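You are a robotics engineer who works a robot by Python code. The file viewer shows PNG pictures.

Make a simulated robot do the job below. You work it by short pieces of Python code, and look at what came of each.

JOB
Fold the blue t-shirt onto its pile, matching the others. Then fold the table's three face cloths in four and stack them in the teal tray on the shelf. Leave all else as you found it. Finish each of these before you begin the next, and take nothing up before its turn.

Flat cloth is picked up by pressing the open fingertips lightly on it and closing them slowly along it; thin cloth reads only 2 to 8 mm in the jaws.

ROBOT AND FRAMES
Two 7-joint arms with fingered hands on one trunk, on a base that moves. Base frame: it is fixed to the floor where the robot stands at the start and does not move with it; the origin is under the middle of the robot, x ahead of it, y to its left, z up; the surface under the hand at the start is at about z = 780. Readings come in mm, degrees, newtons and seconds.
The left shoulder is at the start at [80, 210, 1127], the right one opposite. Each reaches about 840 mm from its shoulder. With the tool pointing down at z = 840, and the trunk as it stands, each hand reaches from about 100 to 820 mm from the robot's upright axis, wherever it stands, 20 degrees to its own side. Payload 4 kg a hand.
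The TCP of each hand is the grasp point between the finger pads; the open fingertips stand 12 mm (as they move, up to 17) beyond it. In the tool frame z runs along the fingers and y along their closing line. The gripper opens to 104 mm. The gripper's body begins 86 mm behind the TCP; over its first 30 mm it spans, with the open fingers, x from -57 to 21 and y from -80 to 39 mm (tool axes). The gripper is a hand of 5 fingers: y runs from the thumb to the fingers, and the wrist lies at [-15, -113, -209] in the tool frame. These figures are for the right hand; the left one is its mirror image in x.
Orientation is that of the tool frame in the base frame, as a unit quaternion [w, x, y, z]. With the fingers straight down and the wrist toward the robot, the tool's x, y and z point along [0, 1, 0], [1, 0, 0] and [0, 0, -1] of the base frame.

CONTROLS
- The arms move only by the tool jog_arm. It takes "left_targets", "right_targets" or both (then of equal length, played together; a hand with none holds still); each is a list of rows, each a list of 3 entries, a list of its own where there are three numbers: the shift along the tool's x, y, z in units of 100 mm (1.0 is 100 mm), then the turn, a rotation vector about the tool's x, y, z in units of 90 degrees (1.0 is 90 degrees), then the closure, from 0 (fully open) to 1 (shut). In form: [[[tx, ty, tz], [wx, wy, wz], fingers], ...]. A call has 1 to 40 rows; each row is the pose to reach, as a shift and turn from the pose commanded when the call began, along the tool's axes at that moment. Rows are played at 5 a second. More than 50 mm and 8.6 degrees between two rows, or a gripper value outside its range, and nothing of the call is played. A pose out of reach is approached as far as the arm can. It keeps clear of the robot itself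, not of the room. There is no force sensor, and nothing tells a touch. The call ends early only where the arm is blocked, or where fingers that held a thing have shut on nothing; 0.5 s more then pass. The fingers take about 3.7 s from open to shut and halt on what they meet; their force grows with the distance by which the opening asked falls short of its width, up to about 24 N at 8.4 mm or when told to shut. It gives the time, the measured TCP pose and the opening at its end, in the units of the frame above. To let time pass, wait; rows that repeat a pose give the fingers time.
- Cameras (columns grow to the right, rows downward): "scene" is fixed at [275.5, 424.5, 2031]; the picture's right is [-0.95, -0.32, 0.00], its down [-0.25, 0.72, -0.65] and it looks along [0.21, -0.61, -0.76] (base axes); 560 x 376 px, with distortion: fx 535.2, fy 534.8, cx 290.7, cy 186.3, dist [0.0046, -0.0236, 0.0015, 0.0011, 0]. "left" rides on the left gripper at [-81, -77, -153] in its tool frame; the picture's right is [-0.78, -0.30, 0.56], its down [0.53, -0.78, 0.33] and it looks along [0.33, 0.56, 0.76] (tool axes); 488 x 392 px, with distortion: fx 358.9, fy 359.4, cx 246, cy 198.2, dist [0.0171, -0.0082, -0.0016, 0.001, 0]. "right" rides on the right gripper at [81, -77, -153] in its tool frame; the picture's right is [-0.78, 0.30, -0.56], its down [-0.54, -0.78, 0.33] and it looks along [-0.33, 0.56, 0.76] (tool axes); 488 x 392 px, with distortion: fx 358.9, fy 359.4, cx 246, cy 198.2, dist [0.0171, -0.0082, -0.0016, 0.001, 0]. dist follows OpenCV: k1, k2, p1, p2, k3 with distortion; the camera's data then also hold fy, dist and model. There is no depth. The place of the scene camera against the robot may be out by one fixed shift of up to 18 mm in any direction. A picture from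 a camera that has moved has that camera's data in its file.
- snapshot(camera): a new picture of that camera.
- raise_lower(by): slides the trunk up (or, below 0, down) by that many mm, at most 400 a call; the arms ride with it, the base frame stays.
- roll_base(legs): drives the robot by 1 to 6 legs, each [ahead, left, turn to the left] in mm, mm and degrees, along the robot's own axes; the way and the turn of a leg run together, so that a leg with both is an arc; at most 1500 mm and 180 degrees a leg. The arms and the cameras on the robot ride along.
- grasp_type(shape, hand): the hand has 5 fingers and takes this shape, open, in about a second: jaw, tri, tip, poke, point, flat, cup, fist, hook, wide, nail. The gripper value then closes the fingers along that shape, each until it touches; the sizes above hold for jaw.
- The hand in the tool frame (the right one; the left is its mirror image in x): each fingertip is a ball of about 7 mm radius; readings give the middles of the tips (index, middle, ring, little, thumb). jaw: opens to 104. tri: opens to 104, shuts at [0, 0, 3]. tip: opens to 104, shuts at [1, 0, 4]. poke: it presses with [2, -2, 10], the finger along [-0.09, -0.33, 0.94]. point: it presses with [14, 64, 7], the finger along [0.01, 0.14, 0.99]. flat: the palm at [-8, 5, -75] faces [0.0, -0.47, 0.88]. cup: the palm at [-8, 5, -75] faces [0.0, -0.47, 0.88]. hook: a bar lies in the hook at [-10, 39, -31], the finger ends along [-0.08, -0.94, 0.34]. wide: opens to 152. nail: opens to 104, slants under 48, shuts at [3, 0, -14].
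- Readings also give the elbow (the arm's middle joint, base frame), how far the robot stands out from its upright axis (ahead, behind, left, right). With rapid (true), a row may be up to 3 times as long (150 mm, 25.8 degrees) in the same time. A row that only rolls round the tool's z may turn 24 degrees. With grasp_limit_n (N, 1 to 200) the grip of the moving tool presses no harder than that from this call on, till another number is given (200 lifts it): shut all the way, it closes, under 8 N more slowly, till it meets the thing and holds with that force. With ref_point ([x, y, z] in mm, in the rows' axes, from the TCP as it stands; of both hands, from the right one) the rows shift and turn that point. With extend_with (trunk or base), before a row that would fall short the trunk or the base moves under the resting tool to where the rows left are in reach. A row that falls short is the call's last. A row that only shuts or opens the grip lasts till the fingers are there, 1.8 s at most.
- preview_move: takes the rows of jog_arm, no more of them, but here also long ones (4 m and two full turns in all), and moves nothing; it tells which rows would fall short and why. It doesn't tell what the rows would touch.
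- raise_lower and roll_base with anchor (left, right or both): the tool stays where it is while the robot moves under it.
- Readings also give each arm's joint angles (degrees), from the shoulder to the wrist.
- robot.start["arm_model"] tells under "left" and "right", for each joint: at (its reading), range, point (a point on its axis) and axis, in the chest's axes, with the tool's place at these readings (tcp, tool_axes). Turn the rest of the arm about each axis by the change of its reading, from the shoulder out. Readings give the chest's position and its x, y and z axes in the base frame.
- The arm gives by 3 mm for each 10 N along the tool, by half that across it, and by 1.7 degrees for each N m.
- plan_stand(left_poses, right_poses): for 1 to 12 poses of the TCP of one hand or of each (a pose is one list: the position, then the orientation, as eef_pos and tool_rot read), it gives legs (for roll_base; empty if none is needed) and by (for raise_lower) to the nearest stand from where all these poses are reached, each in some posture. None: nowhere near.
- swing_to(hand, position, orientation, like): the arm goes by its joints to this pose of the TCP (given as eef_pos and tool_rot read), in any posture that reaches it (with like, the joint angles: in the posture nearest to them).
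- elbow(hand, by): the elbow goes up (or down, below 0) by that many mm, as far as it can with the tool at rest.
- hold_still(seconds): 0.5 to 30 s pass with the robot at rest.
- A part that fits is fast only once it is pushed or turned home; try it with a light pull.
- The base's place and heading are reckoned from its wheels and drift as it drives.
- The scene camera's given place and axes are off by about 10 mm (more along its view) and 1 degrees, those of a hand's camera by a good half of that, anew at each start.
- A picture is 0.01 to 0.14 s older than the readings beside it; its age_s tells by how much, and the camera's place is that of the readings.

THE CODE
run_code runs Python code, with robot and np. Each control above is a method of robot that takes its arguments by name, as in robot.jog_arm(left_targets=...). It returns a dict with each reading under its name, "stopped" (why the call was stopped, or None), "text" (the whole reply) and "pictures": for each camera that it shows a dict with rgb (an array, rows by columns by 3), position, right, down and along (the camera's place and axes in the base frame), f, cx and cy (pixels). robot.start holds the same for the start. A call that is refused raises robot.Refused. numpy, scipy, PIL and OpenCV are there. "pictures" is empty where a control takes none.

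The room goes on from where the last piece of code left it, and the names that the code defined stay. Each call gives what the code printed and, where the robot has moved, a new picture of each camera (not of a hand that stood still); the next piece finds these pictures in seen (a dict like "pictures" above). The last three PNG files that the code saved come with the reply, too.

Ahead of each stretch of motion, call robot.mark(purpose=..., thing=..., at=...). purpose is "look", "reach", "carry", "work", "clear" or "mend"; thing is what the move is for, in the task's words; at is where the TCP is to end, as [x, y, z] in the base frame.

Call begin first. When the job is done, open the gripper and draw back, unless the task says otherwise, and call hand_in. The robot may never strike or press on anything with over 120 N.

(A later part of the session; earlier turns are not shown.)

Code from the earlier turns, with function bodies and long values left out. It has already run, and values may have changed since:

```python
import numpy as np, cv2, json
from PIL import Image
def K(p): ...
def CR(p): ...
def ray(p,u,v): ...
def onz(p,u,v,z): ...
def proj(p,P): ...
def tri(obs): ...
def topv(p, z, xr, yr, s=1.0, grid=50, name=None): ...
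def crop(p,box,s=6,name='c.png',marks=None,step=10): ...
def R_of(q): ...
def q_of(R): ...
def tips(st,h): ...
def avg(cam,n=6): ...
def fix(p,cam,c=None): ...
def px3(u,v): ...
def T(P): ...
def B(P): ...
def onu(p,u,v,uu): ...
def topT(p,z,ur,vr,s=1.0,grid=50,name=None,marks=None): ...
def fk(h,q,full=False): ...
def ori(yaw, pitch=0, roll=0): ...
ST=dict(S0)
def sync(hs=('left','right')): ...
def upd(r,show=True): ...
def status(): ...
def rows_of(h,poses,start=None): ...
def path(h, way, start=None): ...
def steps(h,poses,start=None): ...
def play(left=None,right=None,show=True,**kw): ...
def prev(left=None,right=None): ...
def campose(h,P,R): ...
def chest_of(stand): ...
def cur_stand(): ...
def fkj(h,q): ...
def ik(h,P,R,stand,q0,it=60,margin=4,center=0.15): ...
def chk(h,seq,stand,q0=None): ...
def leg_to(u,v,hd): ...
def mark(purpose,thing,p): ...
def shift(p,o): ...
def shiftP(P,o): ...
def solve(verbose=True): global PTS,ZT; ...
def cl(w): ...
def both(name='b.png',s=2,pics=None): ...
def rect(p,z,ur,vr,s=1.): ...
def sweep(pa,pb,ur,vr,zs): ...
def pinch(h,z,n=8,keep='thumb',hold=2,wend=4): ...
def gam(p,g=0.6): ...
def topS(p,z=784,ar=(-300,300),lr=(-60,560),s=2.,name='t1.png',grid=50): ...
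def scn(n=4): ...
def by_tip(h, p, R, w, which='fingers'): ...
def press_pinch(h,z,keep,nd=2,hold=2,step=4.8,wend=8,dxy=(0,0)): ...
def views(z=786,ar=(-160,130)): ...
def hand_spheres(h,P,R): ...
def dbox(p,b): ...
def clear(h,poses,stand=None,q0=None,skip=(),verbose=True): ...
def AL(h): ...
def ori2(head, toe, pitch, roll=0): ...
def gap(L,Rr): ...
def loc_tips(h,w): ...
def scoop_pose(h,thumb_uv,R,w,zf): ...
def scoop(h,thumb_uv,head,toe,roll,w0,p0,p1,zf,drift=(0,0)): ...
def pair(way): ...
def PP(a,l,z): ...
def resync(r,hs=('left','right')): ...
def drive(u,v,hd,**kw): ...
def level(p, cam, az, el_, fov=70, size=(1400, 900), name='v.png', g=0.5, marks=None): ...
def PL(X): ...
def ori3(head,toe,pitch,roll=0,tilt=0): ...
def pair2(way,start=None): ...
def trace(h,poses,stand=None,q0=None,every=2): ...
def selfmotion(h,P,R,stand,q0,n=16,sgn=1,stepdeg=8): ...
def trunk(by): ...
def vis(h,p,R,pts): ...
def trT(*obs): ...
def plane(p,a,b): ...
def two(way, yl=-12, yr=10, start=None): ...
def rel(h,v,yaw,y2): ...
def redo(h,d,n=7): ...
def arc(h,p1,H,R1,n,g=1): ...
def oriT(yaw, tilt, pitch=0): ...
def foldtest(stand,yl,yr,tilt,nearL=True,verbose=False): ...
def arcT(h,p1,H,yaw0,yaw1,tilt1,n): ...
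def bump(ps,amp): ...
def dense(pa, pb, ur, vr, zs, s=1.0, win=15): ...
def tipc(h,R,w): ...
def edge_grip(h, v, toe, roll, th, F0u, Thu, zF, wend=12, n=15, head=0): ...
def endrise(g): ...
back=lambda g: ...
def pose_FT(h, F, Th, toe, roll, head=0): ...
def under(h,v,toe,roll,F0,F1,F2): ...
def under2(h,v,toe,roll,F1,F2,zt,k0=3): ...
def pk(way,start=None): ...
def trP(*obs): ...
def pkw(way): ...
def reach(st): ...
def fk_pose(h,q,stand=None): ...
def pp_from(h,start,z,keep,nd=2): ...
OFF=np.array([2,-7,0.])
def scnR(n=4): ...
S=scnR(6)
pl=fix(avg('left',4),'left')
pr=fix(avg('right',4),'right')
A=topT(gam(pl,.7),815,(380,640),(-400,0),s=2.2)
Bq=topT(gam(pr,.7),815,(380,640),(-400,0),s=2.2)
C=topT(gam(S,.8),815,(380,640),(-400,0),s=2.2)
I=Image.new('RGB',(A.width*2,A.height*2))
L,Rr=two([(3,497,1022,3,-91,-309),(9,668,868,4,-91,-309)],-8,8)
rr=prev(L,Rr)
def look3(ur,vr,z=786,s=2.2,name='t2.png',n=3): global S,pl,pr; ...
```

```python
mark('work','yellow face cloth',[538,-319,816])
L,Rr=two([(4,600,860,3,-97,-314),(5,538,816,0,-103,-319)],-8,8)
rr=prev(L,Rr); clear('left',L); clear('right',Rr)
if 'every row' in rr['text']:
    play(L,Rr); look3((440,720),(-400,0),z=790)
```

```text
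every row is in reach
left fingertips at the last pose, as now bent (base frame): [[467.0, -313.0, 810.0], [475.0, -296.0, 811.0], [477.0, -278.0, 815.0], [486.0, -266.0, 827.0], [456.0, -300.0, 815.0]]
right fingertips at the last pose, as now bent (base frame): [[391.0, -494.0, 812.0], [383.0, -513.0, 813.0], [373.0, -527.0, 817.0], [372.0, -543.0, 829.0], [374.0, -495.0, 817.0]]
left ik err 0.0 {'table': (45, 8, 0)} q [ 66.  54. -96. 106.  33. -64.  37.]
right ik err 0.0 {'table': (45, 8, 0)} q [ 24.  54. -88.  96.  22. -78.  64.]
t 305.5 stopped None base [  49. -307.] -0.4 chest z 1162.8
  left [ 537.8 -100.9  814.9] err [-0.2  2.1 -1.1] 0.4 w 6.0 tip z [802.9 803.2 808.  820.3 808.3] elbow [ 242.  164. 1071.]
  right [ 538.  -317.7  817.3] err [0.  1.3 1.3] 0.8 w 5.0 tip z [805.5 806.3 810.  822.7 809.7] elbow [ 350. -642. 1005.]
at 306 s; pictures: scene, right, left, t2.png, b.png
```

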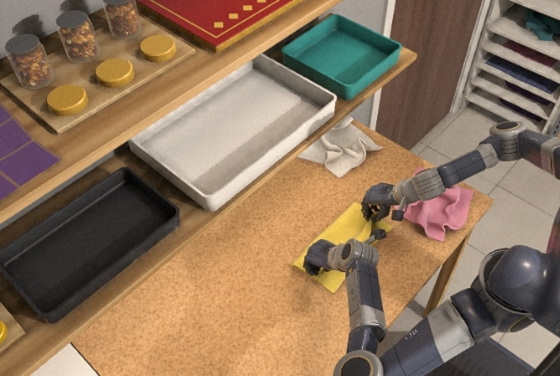

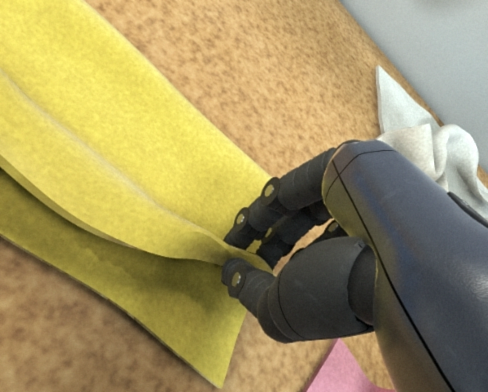

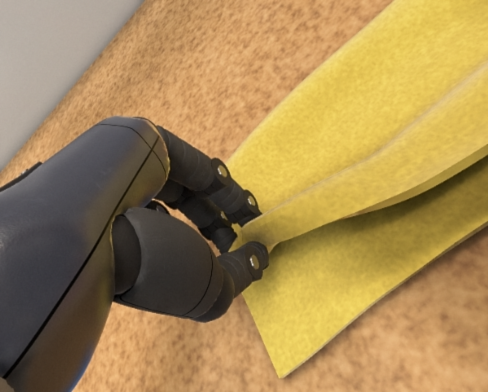

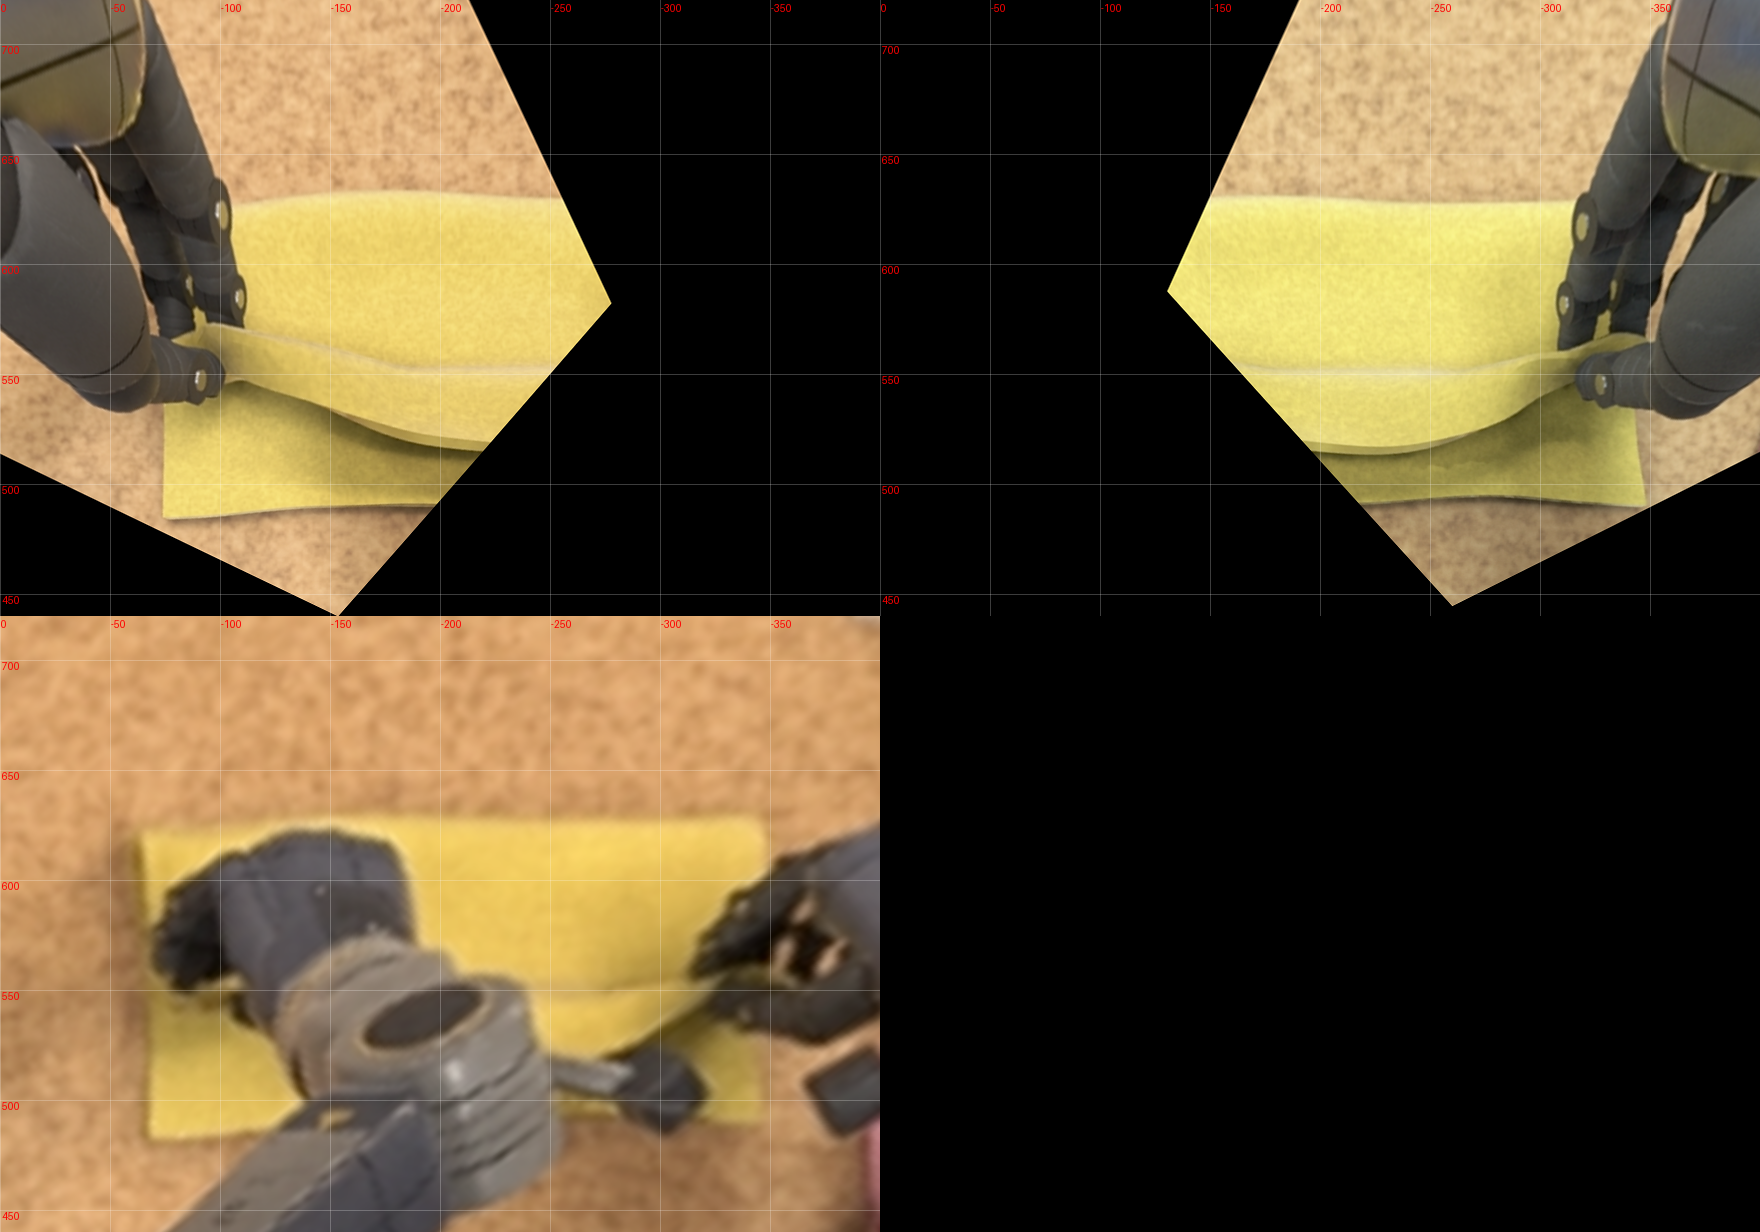

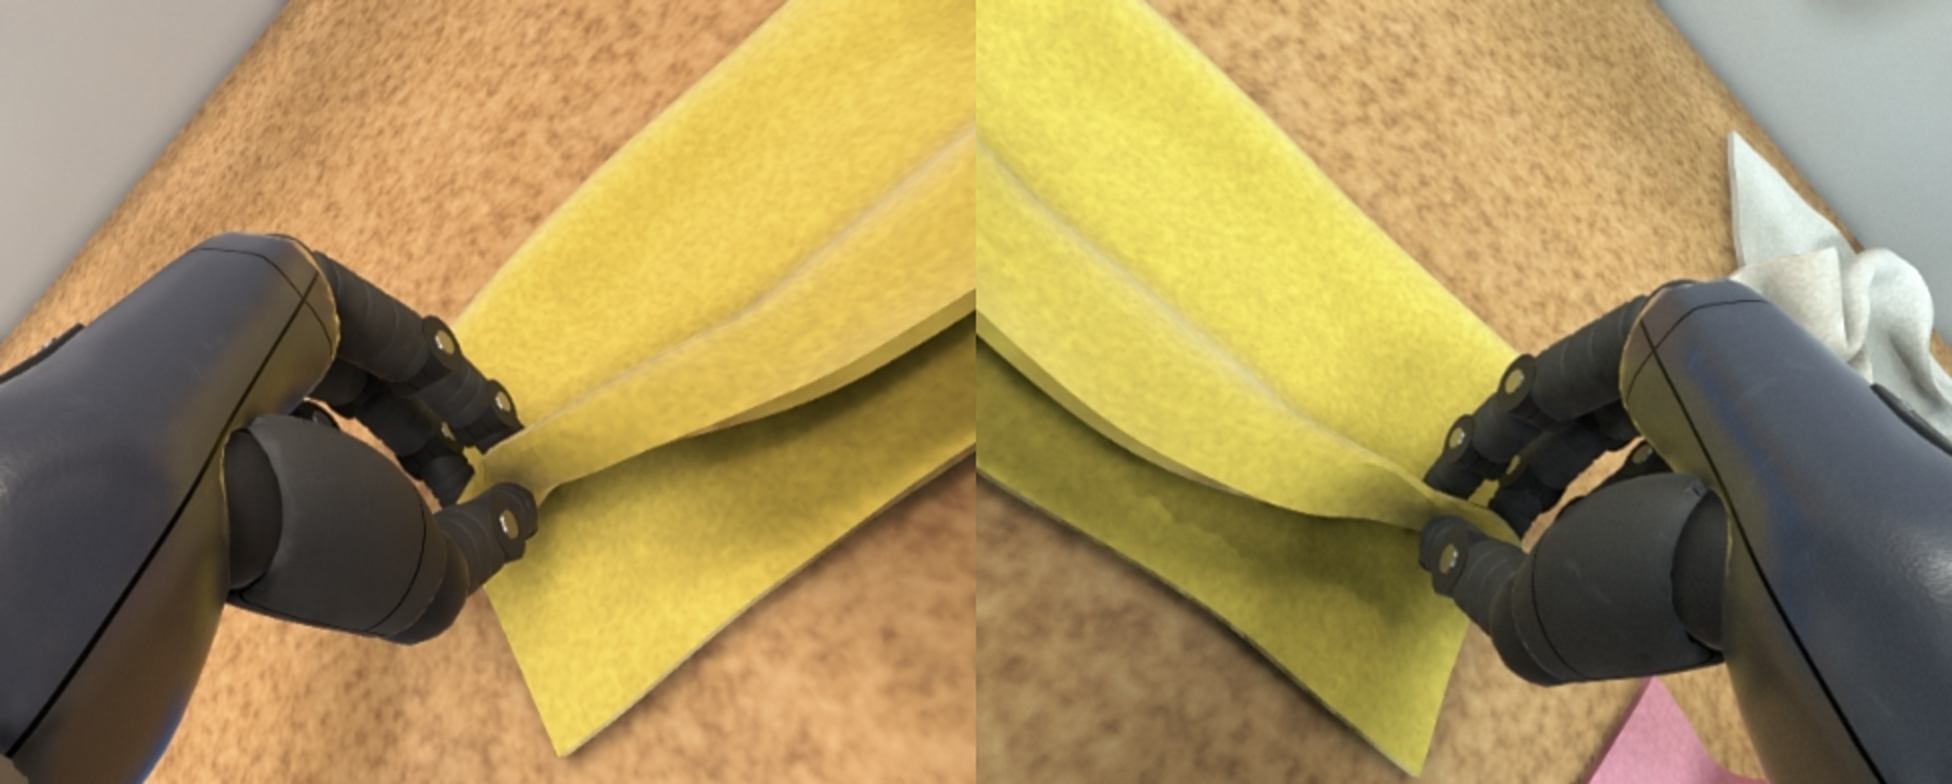

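```python
mark('clear','yellow face cloth',[512,-319,815])
def wayh(h,way,yaw,v): return path(h,[(n,[u,v,z],ori(yaw,p,0),g) for n,u,z,p,g in way])
way=[(3,530,813,-8,1),(1,529,813,-8,1),(7,513,813,-8,cl(42)),(2,513,813,-8,cl(42))]
L=wayh('left',[(n,u-2,z+1,p,g) for n,u,z,p,g in way],-8,-102); Rr=wayh('right',[(n,u,z-1,p,g) for n,u,z,p,g in way],8,-319)
rr=prev(L,Rr)
if 'every row' in rr['text']:
    play(L,Rr); look3((440,720),(-400,0),z=790)
```

```text
every row is in reach
left fingertips at the last pose, as now bent (base frame): [[442.0, -302.0, 806.0], [450.0, -284.0, 807.0], [452.0, -267.0, 812.0], [463.0, -256.0, 824.0], [432.0, -289.0, 813.0]]
right fingertips at the last pose, as now bent (base frame): [[367.0, -484.0, 807.0], [359.0, -503.0, 808.0], [350.0, -518.0, 813.0], [350.0, -534.0, 824.0], [351.0, -485.0, 813.0]]
t 308.6 stopped None base [  49. -307.] -0.4 chest z 1162.5
  left [ 510.9 -100.6  813.2] err [-0.1  1.4 -0.8] 0.5 w 39.6 tip z [798.2 798.4 802.2 813.3 807.1] elbow [ 252.  165. 1087.]
  right [ 513.7 -317.8  813. ] err [0.7 1.2 1. ] 0.3 w 41.5 tip z [798.  798.4 802.1 813.5 807. ] elbow [ 357. -636. 1008.]
at 309 s; pictures: scene, right, left, t2.png, b.png
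```

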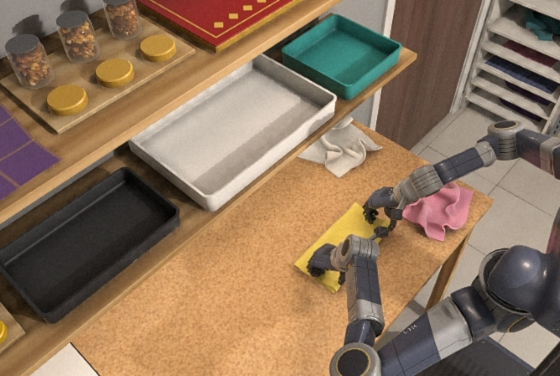

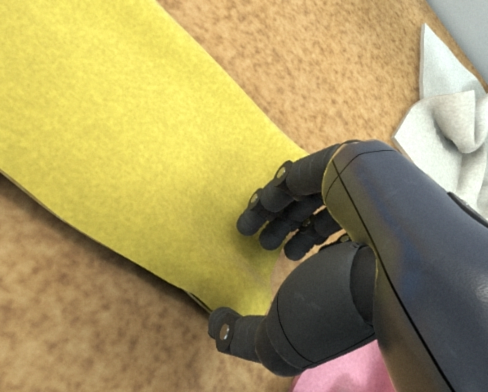

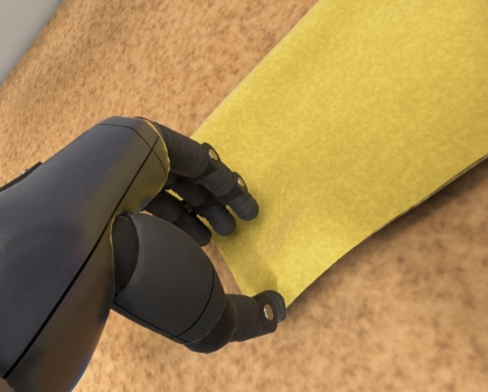

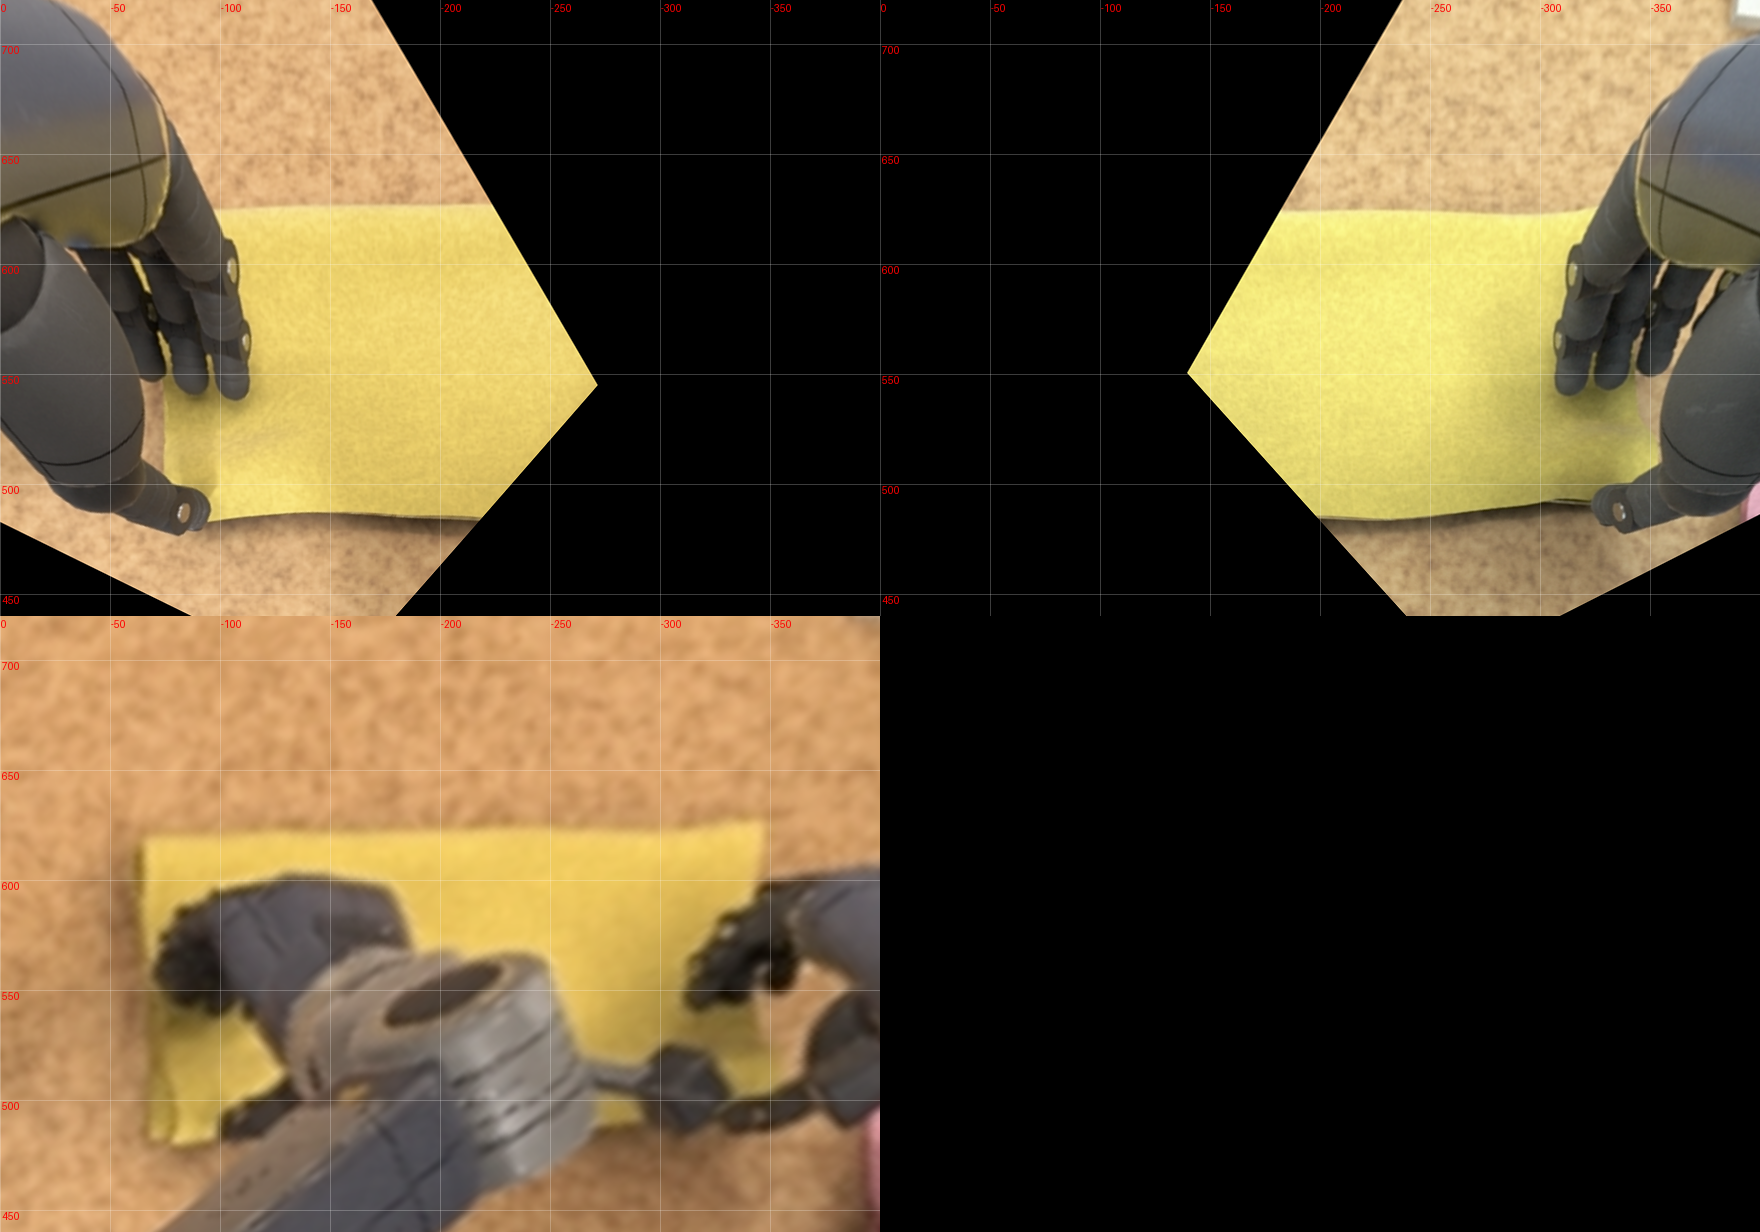

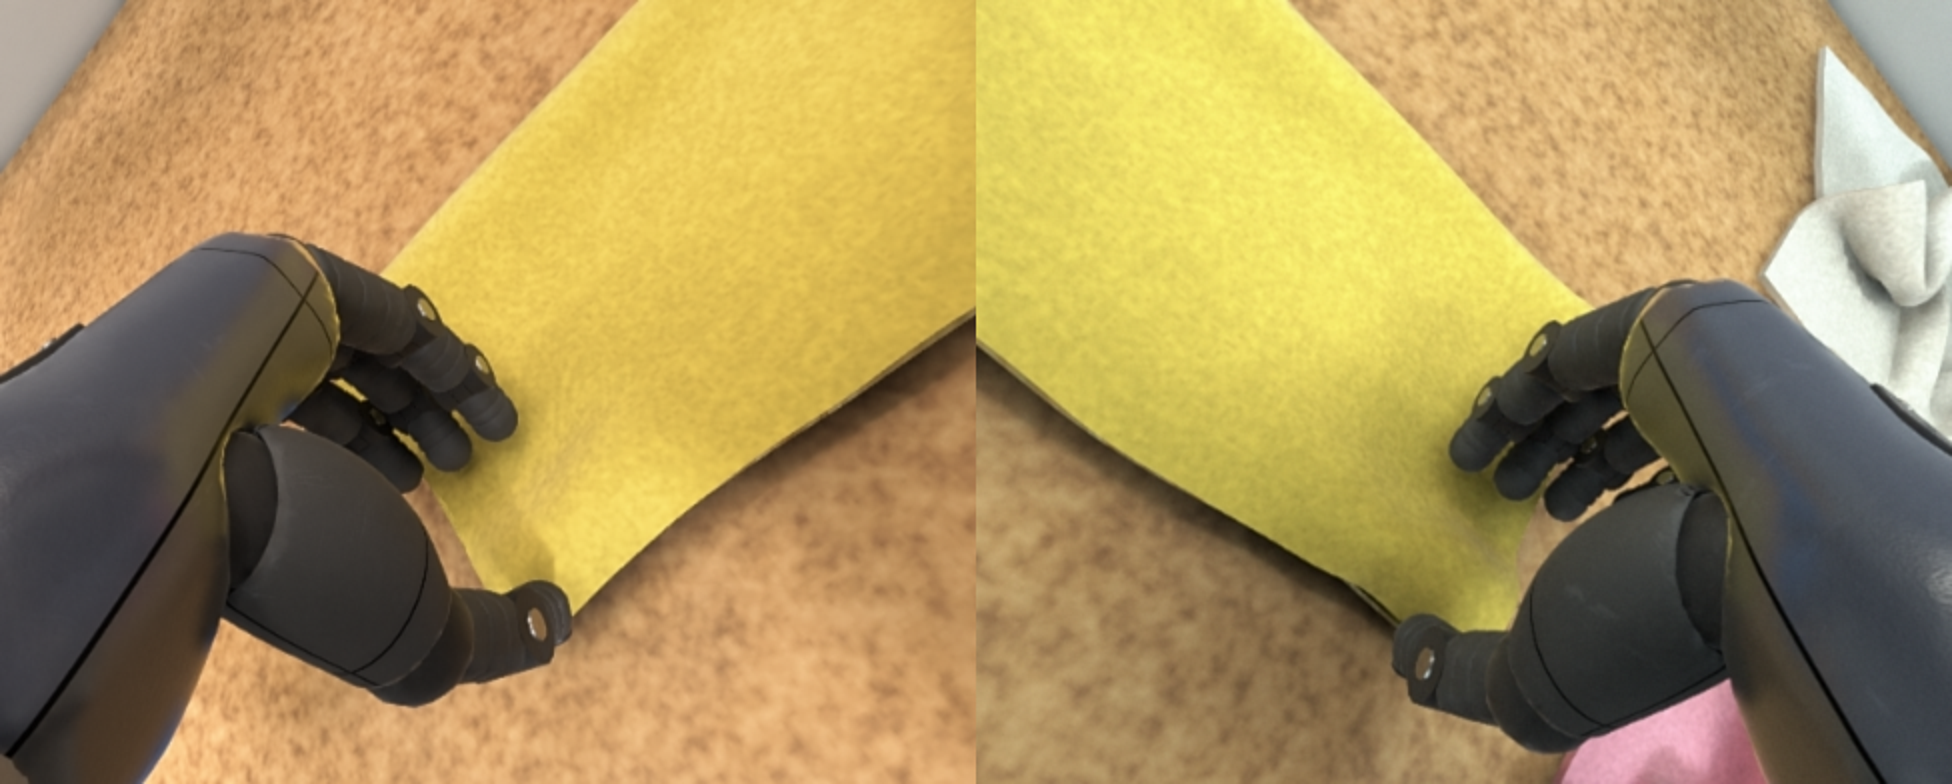

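```python
cu,cv=556,-208
Rc=ori(91,2,0)
Ra=path('right',[(3,[520,-315,850],ori(22,-3),cl(50)),(9,[cu,cv,840],Rc,cl(64)),(3,[cu,cv,806],Rc,cl(64))])
La=path('left',[(3,[505,-85,855],ori(-12,0),cl(44)),(6,[470,0,900],ori(-35,15),cl(44))])
rr=prev(La,Ra); print(gap(La,Ra),steps('right',Ra),steps('left',La)); qL=clear('left',La); qR=clear('right',Ra)
print(ST['right_joint angles'],ST['left_joint angles'])
print(vis('left',[470,0,900],ori(-35,15),np.array([[556,-208,790],[556,-208,930],[486,-68,785],[625,-68,785]])))
q=np.array(ST['right_joint angles'])
for P,R,g in Ra:
    q,e,pts=ik('right',P,R,cur_stand(),q,it=20); print(q.round(0),round(e,1),pts[3].round())
```

```text
every row is in reach
left fingertips at the last pose, as now bent (base frame): [[445.0, -205.0, 902.0], [459.0, -195.0, 902.0], [473.0, -186.0, 906.0], [485.0, -176.0, 918.0], [420.0, -155.0, 888.0]]
right fingertips at the last pose, as now bent (base frame): [[440.0, -375.0, 805.0], [455.0, -381.0, 805.0], [472.0, -387.0, 809.0], [486.0, -392.0, 822.0], [424.0, -430.0, 804.0]]
(19, 0, 10, 10) (np.float64(18.6), np.float64(7.7)) (np.float64(23.0), np.float64(4.6))
left ik err 0.2 {'table': (47, 0, 0)} q [  98.   88. -109.  111.  117.  -28.  -46.]
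right ik err 0.0 {'table': (37, 14, 0)} q [  5.  60. -70.  57.  84. -62. -52.]
[22.1, 59.0, -89.6, 96.1, 32.6, -80.7, 65.7] [61.8, 74.3, -107.0, 107.1, 47.1, -58.5, 50.9]
([[386, 92], [313, -37], [376, 237], [269, 195]], array([ 325.,    2., 1030.]))
[ 24.  60. -90.  98.  34. -78.  62.] 0.0 [ 355. -643. 1014.]
[ 25.  62. -90. 100.  36. -76.  57.] 0.0 [ 357. -650. 1023.]
[ 27.  63. -89. 101.  37. -74.  53.] 0.0 [ 357. -656. 1028.]
[ 28.  63. -89.  99.  41. -69.  43.] 0.0 [ 354. -661. 1028.]
[ 27.  64. -88.  97.  46. -64.  34.] 0.0 [ 356. -659. 1029.]
[ 25.  64. -87.  93.  51. -61.  23.] 0.0 [ 360. -652. 1030.]
[ 23.  64. -85.  88.  57. -58.  12.] 0.0 [ 367. -641. 1031.]
[ 19.  64. -83.  83.  64. -56.   1.] 0.0 [ 374. -627. 1031.]
[ 16.  64. -81.  77.  71. -56. -12.] 0.0 [ 380. -611. 1031.]
[ 12.  64. -78.  71.  77. -57. -24.] 0.0 [ 385. -595. 1030.]
[  9.  64. -75.  66.  83. -60. -36.] 0.0 [ 388. -579. 1028.]
[  6.  64. -72.  60.  87. -63. -48.] 0.0 [ 390. -566. 1027.]
[  6.  63. -71.  60.  86. -63. -49.] 0.0 [ 387. -564. 1020.]
[  5.  61. -70.  58.  85. -62. -51.] 0.0 [ 383. -561. 1011.]
[  5.  60. -70.  57.  84. -62. -52.] 0.0 [ 380. -559. 1006.]
at 309 s; pictures: scene
```

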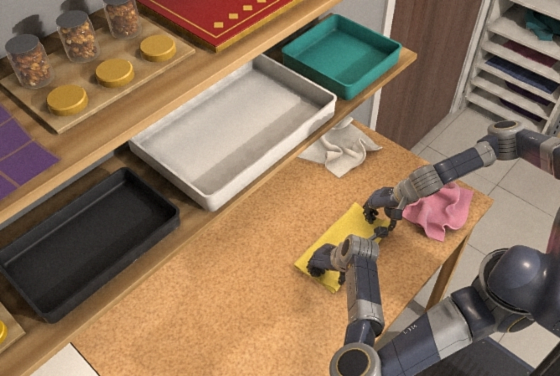

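```python
La=path('left',[(3,[505,-85,855],ori(-12,-2),cl(44)),(6,[470,-20,905],ori(-24,4),cl(44))])
print(vis('left',[470,-20,905],ori(-24,4),np.array([[556,-208,790],[556,-208,930],[486,-68,785],[625,-68,785]])))
rr=prev(La,Ra); print(gap(La,Ra)); clear('left',La)
if 'every row' in rr['text']:
    mark('reach','yellow face cloth',[cu,cv,794])
    play(La,Ra); look3((440,720),(-400,0),z=788)
```

```text
([[397, 68], [333, -80], [362, 236], [261, 165]], array([ 352.,  -56., 1056.]))
every row is in reach
left fingertips at the last pose, as now bent (base frame): [[442.0, -221.0, 902.0], [454.0, -209.0, 902.0], [467.0, -198.0, 906.0], [478.0, -187.0, 918.0], [407.0, -176.0, 899.0]]
right fingertips at the last pose, as now bent (base frame): [[440.0, -375.0, 805.0], [455.0, -381.0, 805.0], [472.0, -387.0, 809.0], [486.0, -392.0, 822.0], [424.0, -430.0, 804.0]]
(19, 0, 10, 10)
left ik err 0.1 {'table': (46, 0, 0)} q [ 92.  81. -98. 118.  75. -46.   4.]
t 312.1 stopped None base [  49. -307.] -0.4 chest z 1163.6
  left [469.  -17.8 903.8] err [-1.   2.2 -1.2] 0.7 w 42.3 tip z [895.  894.5 899.  910.7 891.7] elbow [ 107.  201. 1174.]
  right [ 556.2 -206.5  808. ] err [0.2 1.5 2. ] 0.3 w 63.8 tip z [798.2 798.5 802.1 814.6 796.4] elbow [ 391. -570. 1031.]
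at 312 s; pictures: scene, right, left, t2.png, b.png
```

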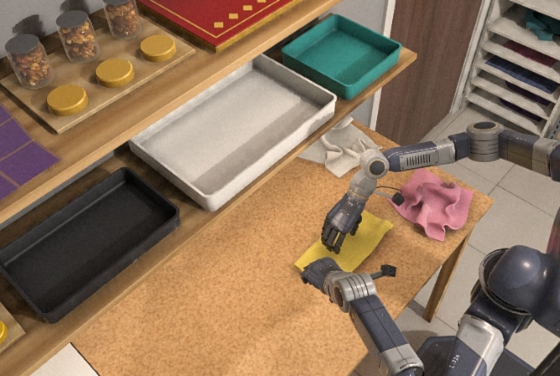

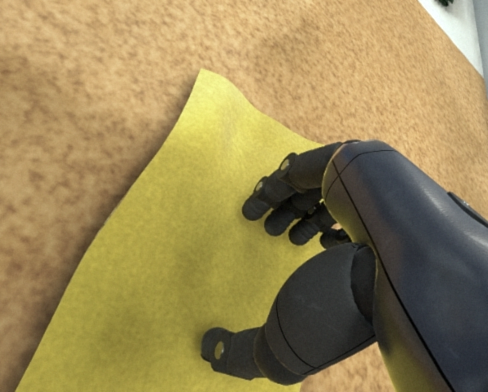

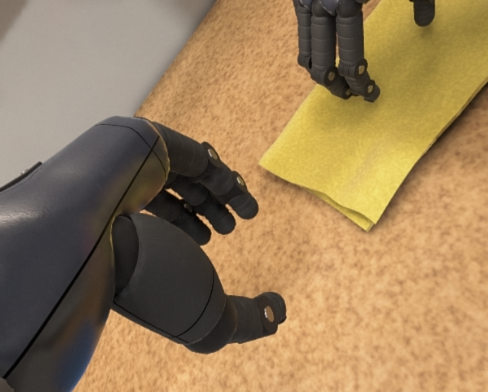

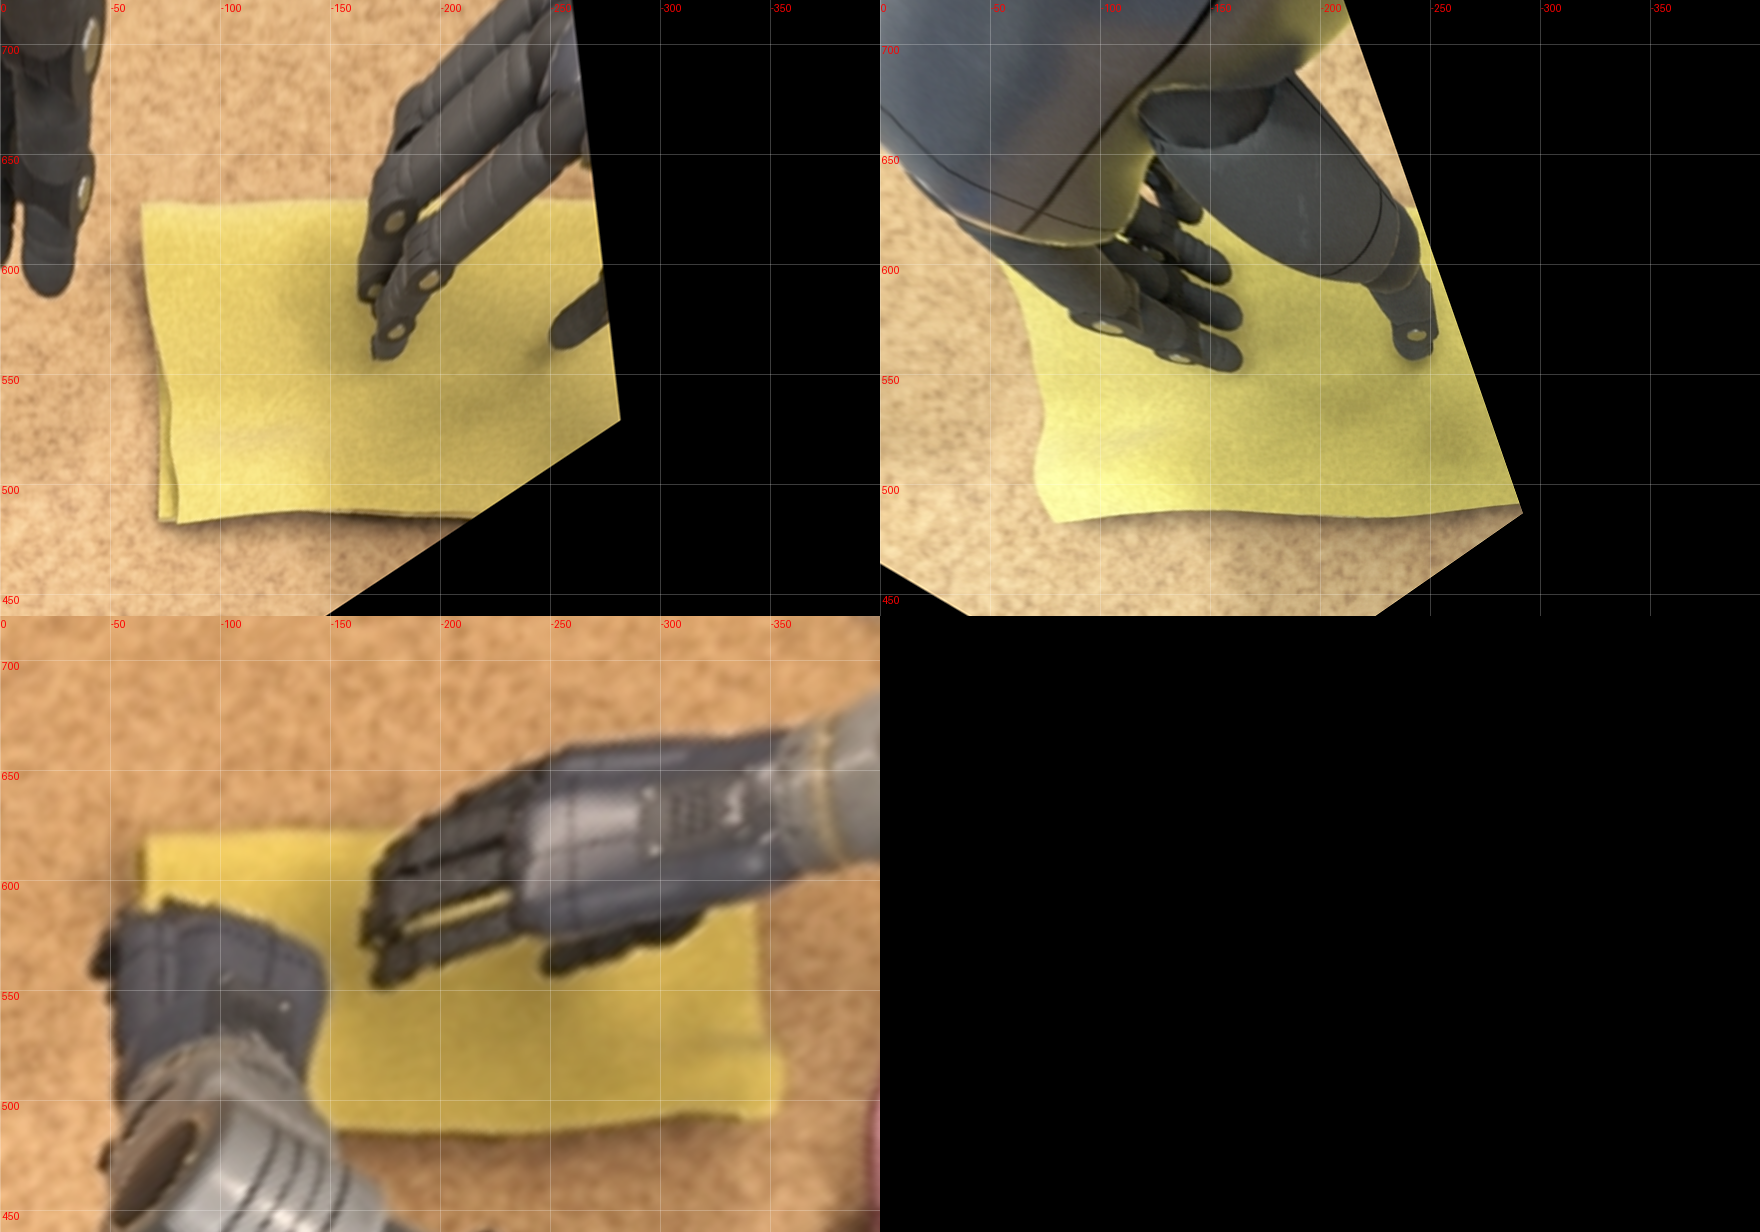

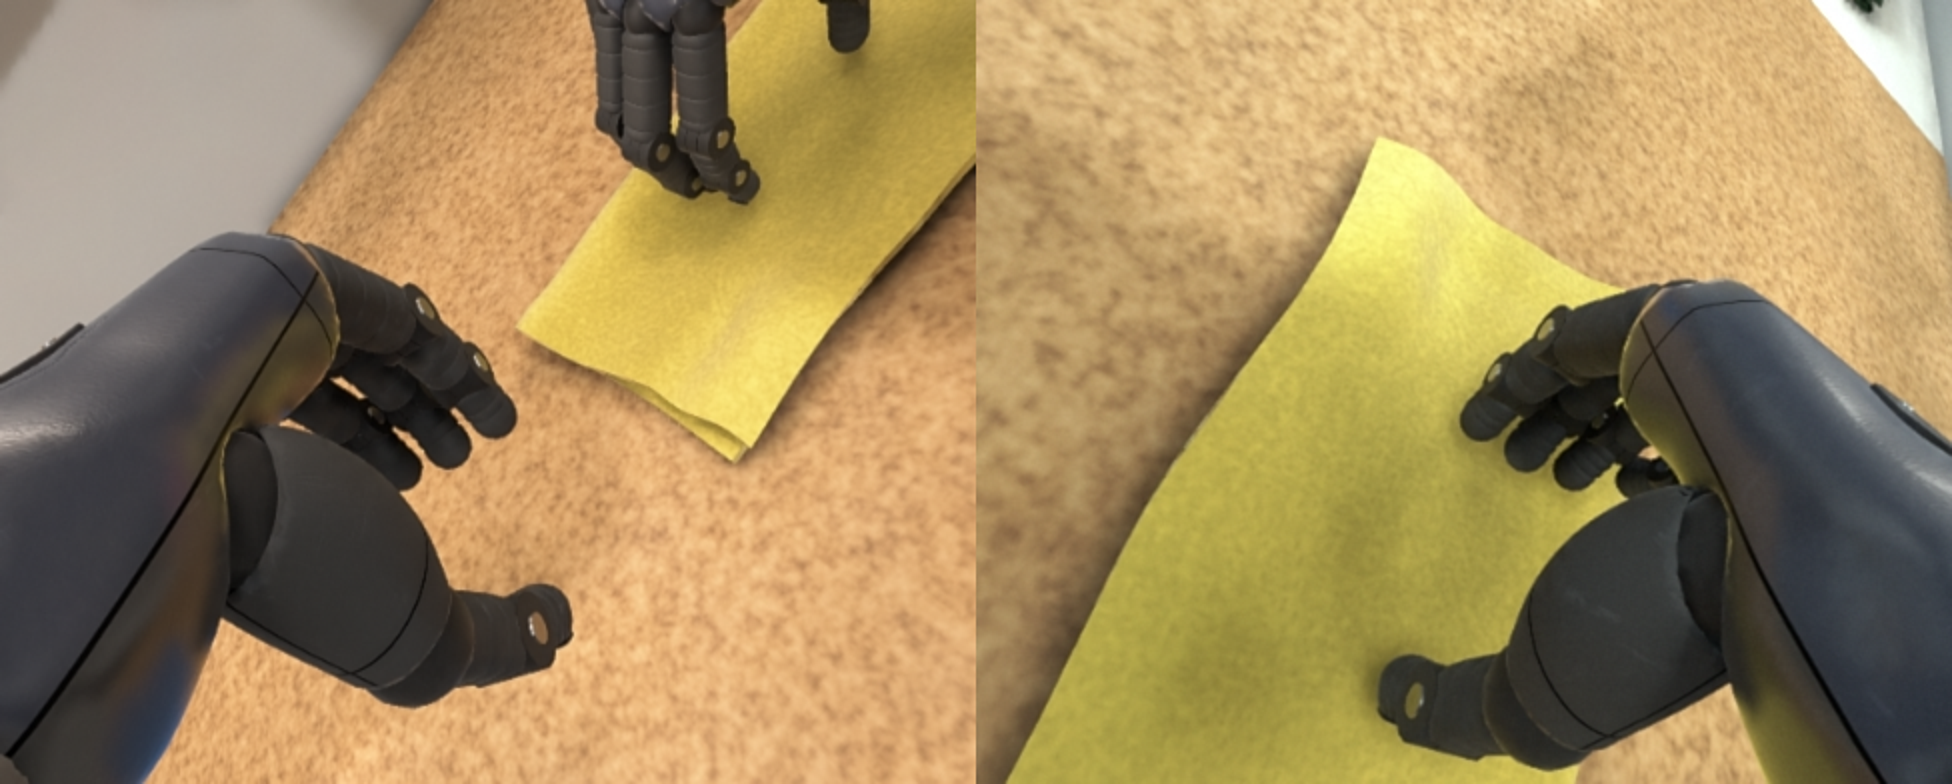

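```python
Rp=press_pinch('right',792.5,'mid',nd=3,dxy=(-1,-2))
play(None,Rp); look3((440,720),(-400,0),z=788)
```

```text
t 317.5 stopped None base [  49. -307.] -0.4 chest z 1163.6
  left [468.9 -17.8 903.8] err [-1.1  2.2 -1.2] 0.7 w 42.3 tip z [895.  894.5 899.  910.7 891.7] elbow [ 107.  200. 1174.]
  right [ 555.5 -207.8  796.5] err [0.5 2.2 4. ] 0.5 w 12.3 tip z [785.5 786.9 789.  802.7 788.2] elbow [ 388. -570. 1024.]
at 318 s; pictures: scene, right, t2.png, b.png
```

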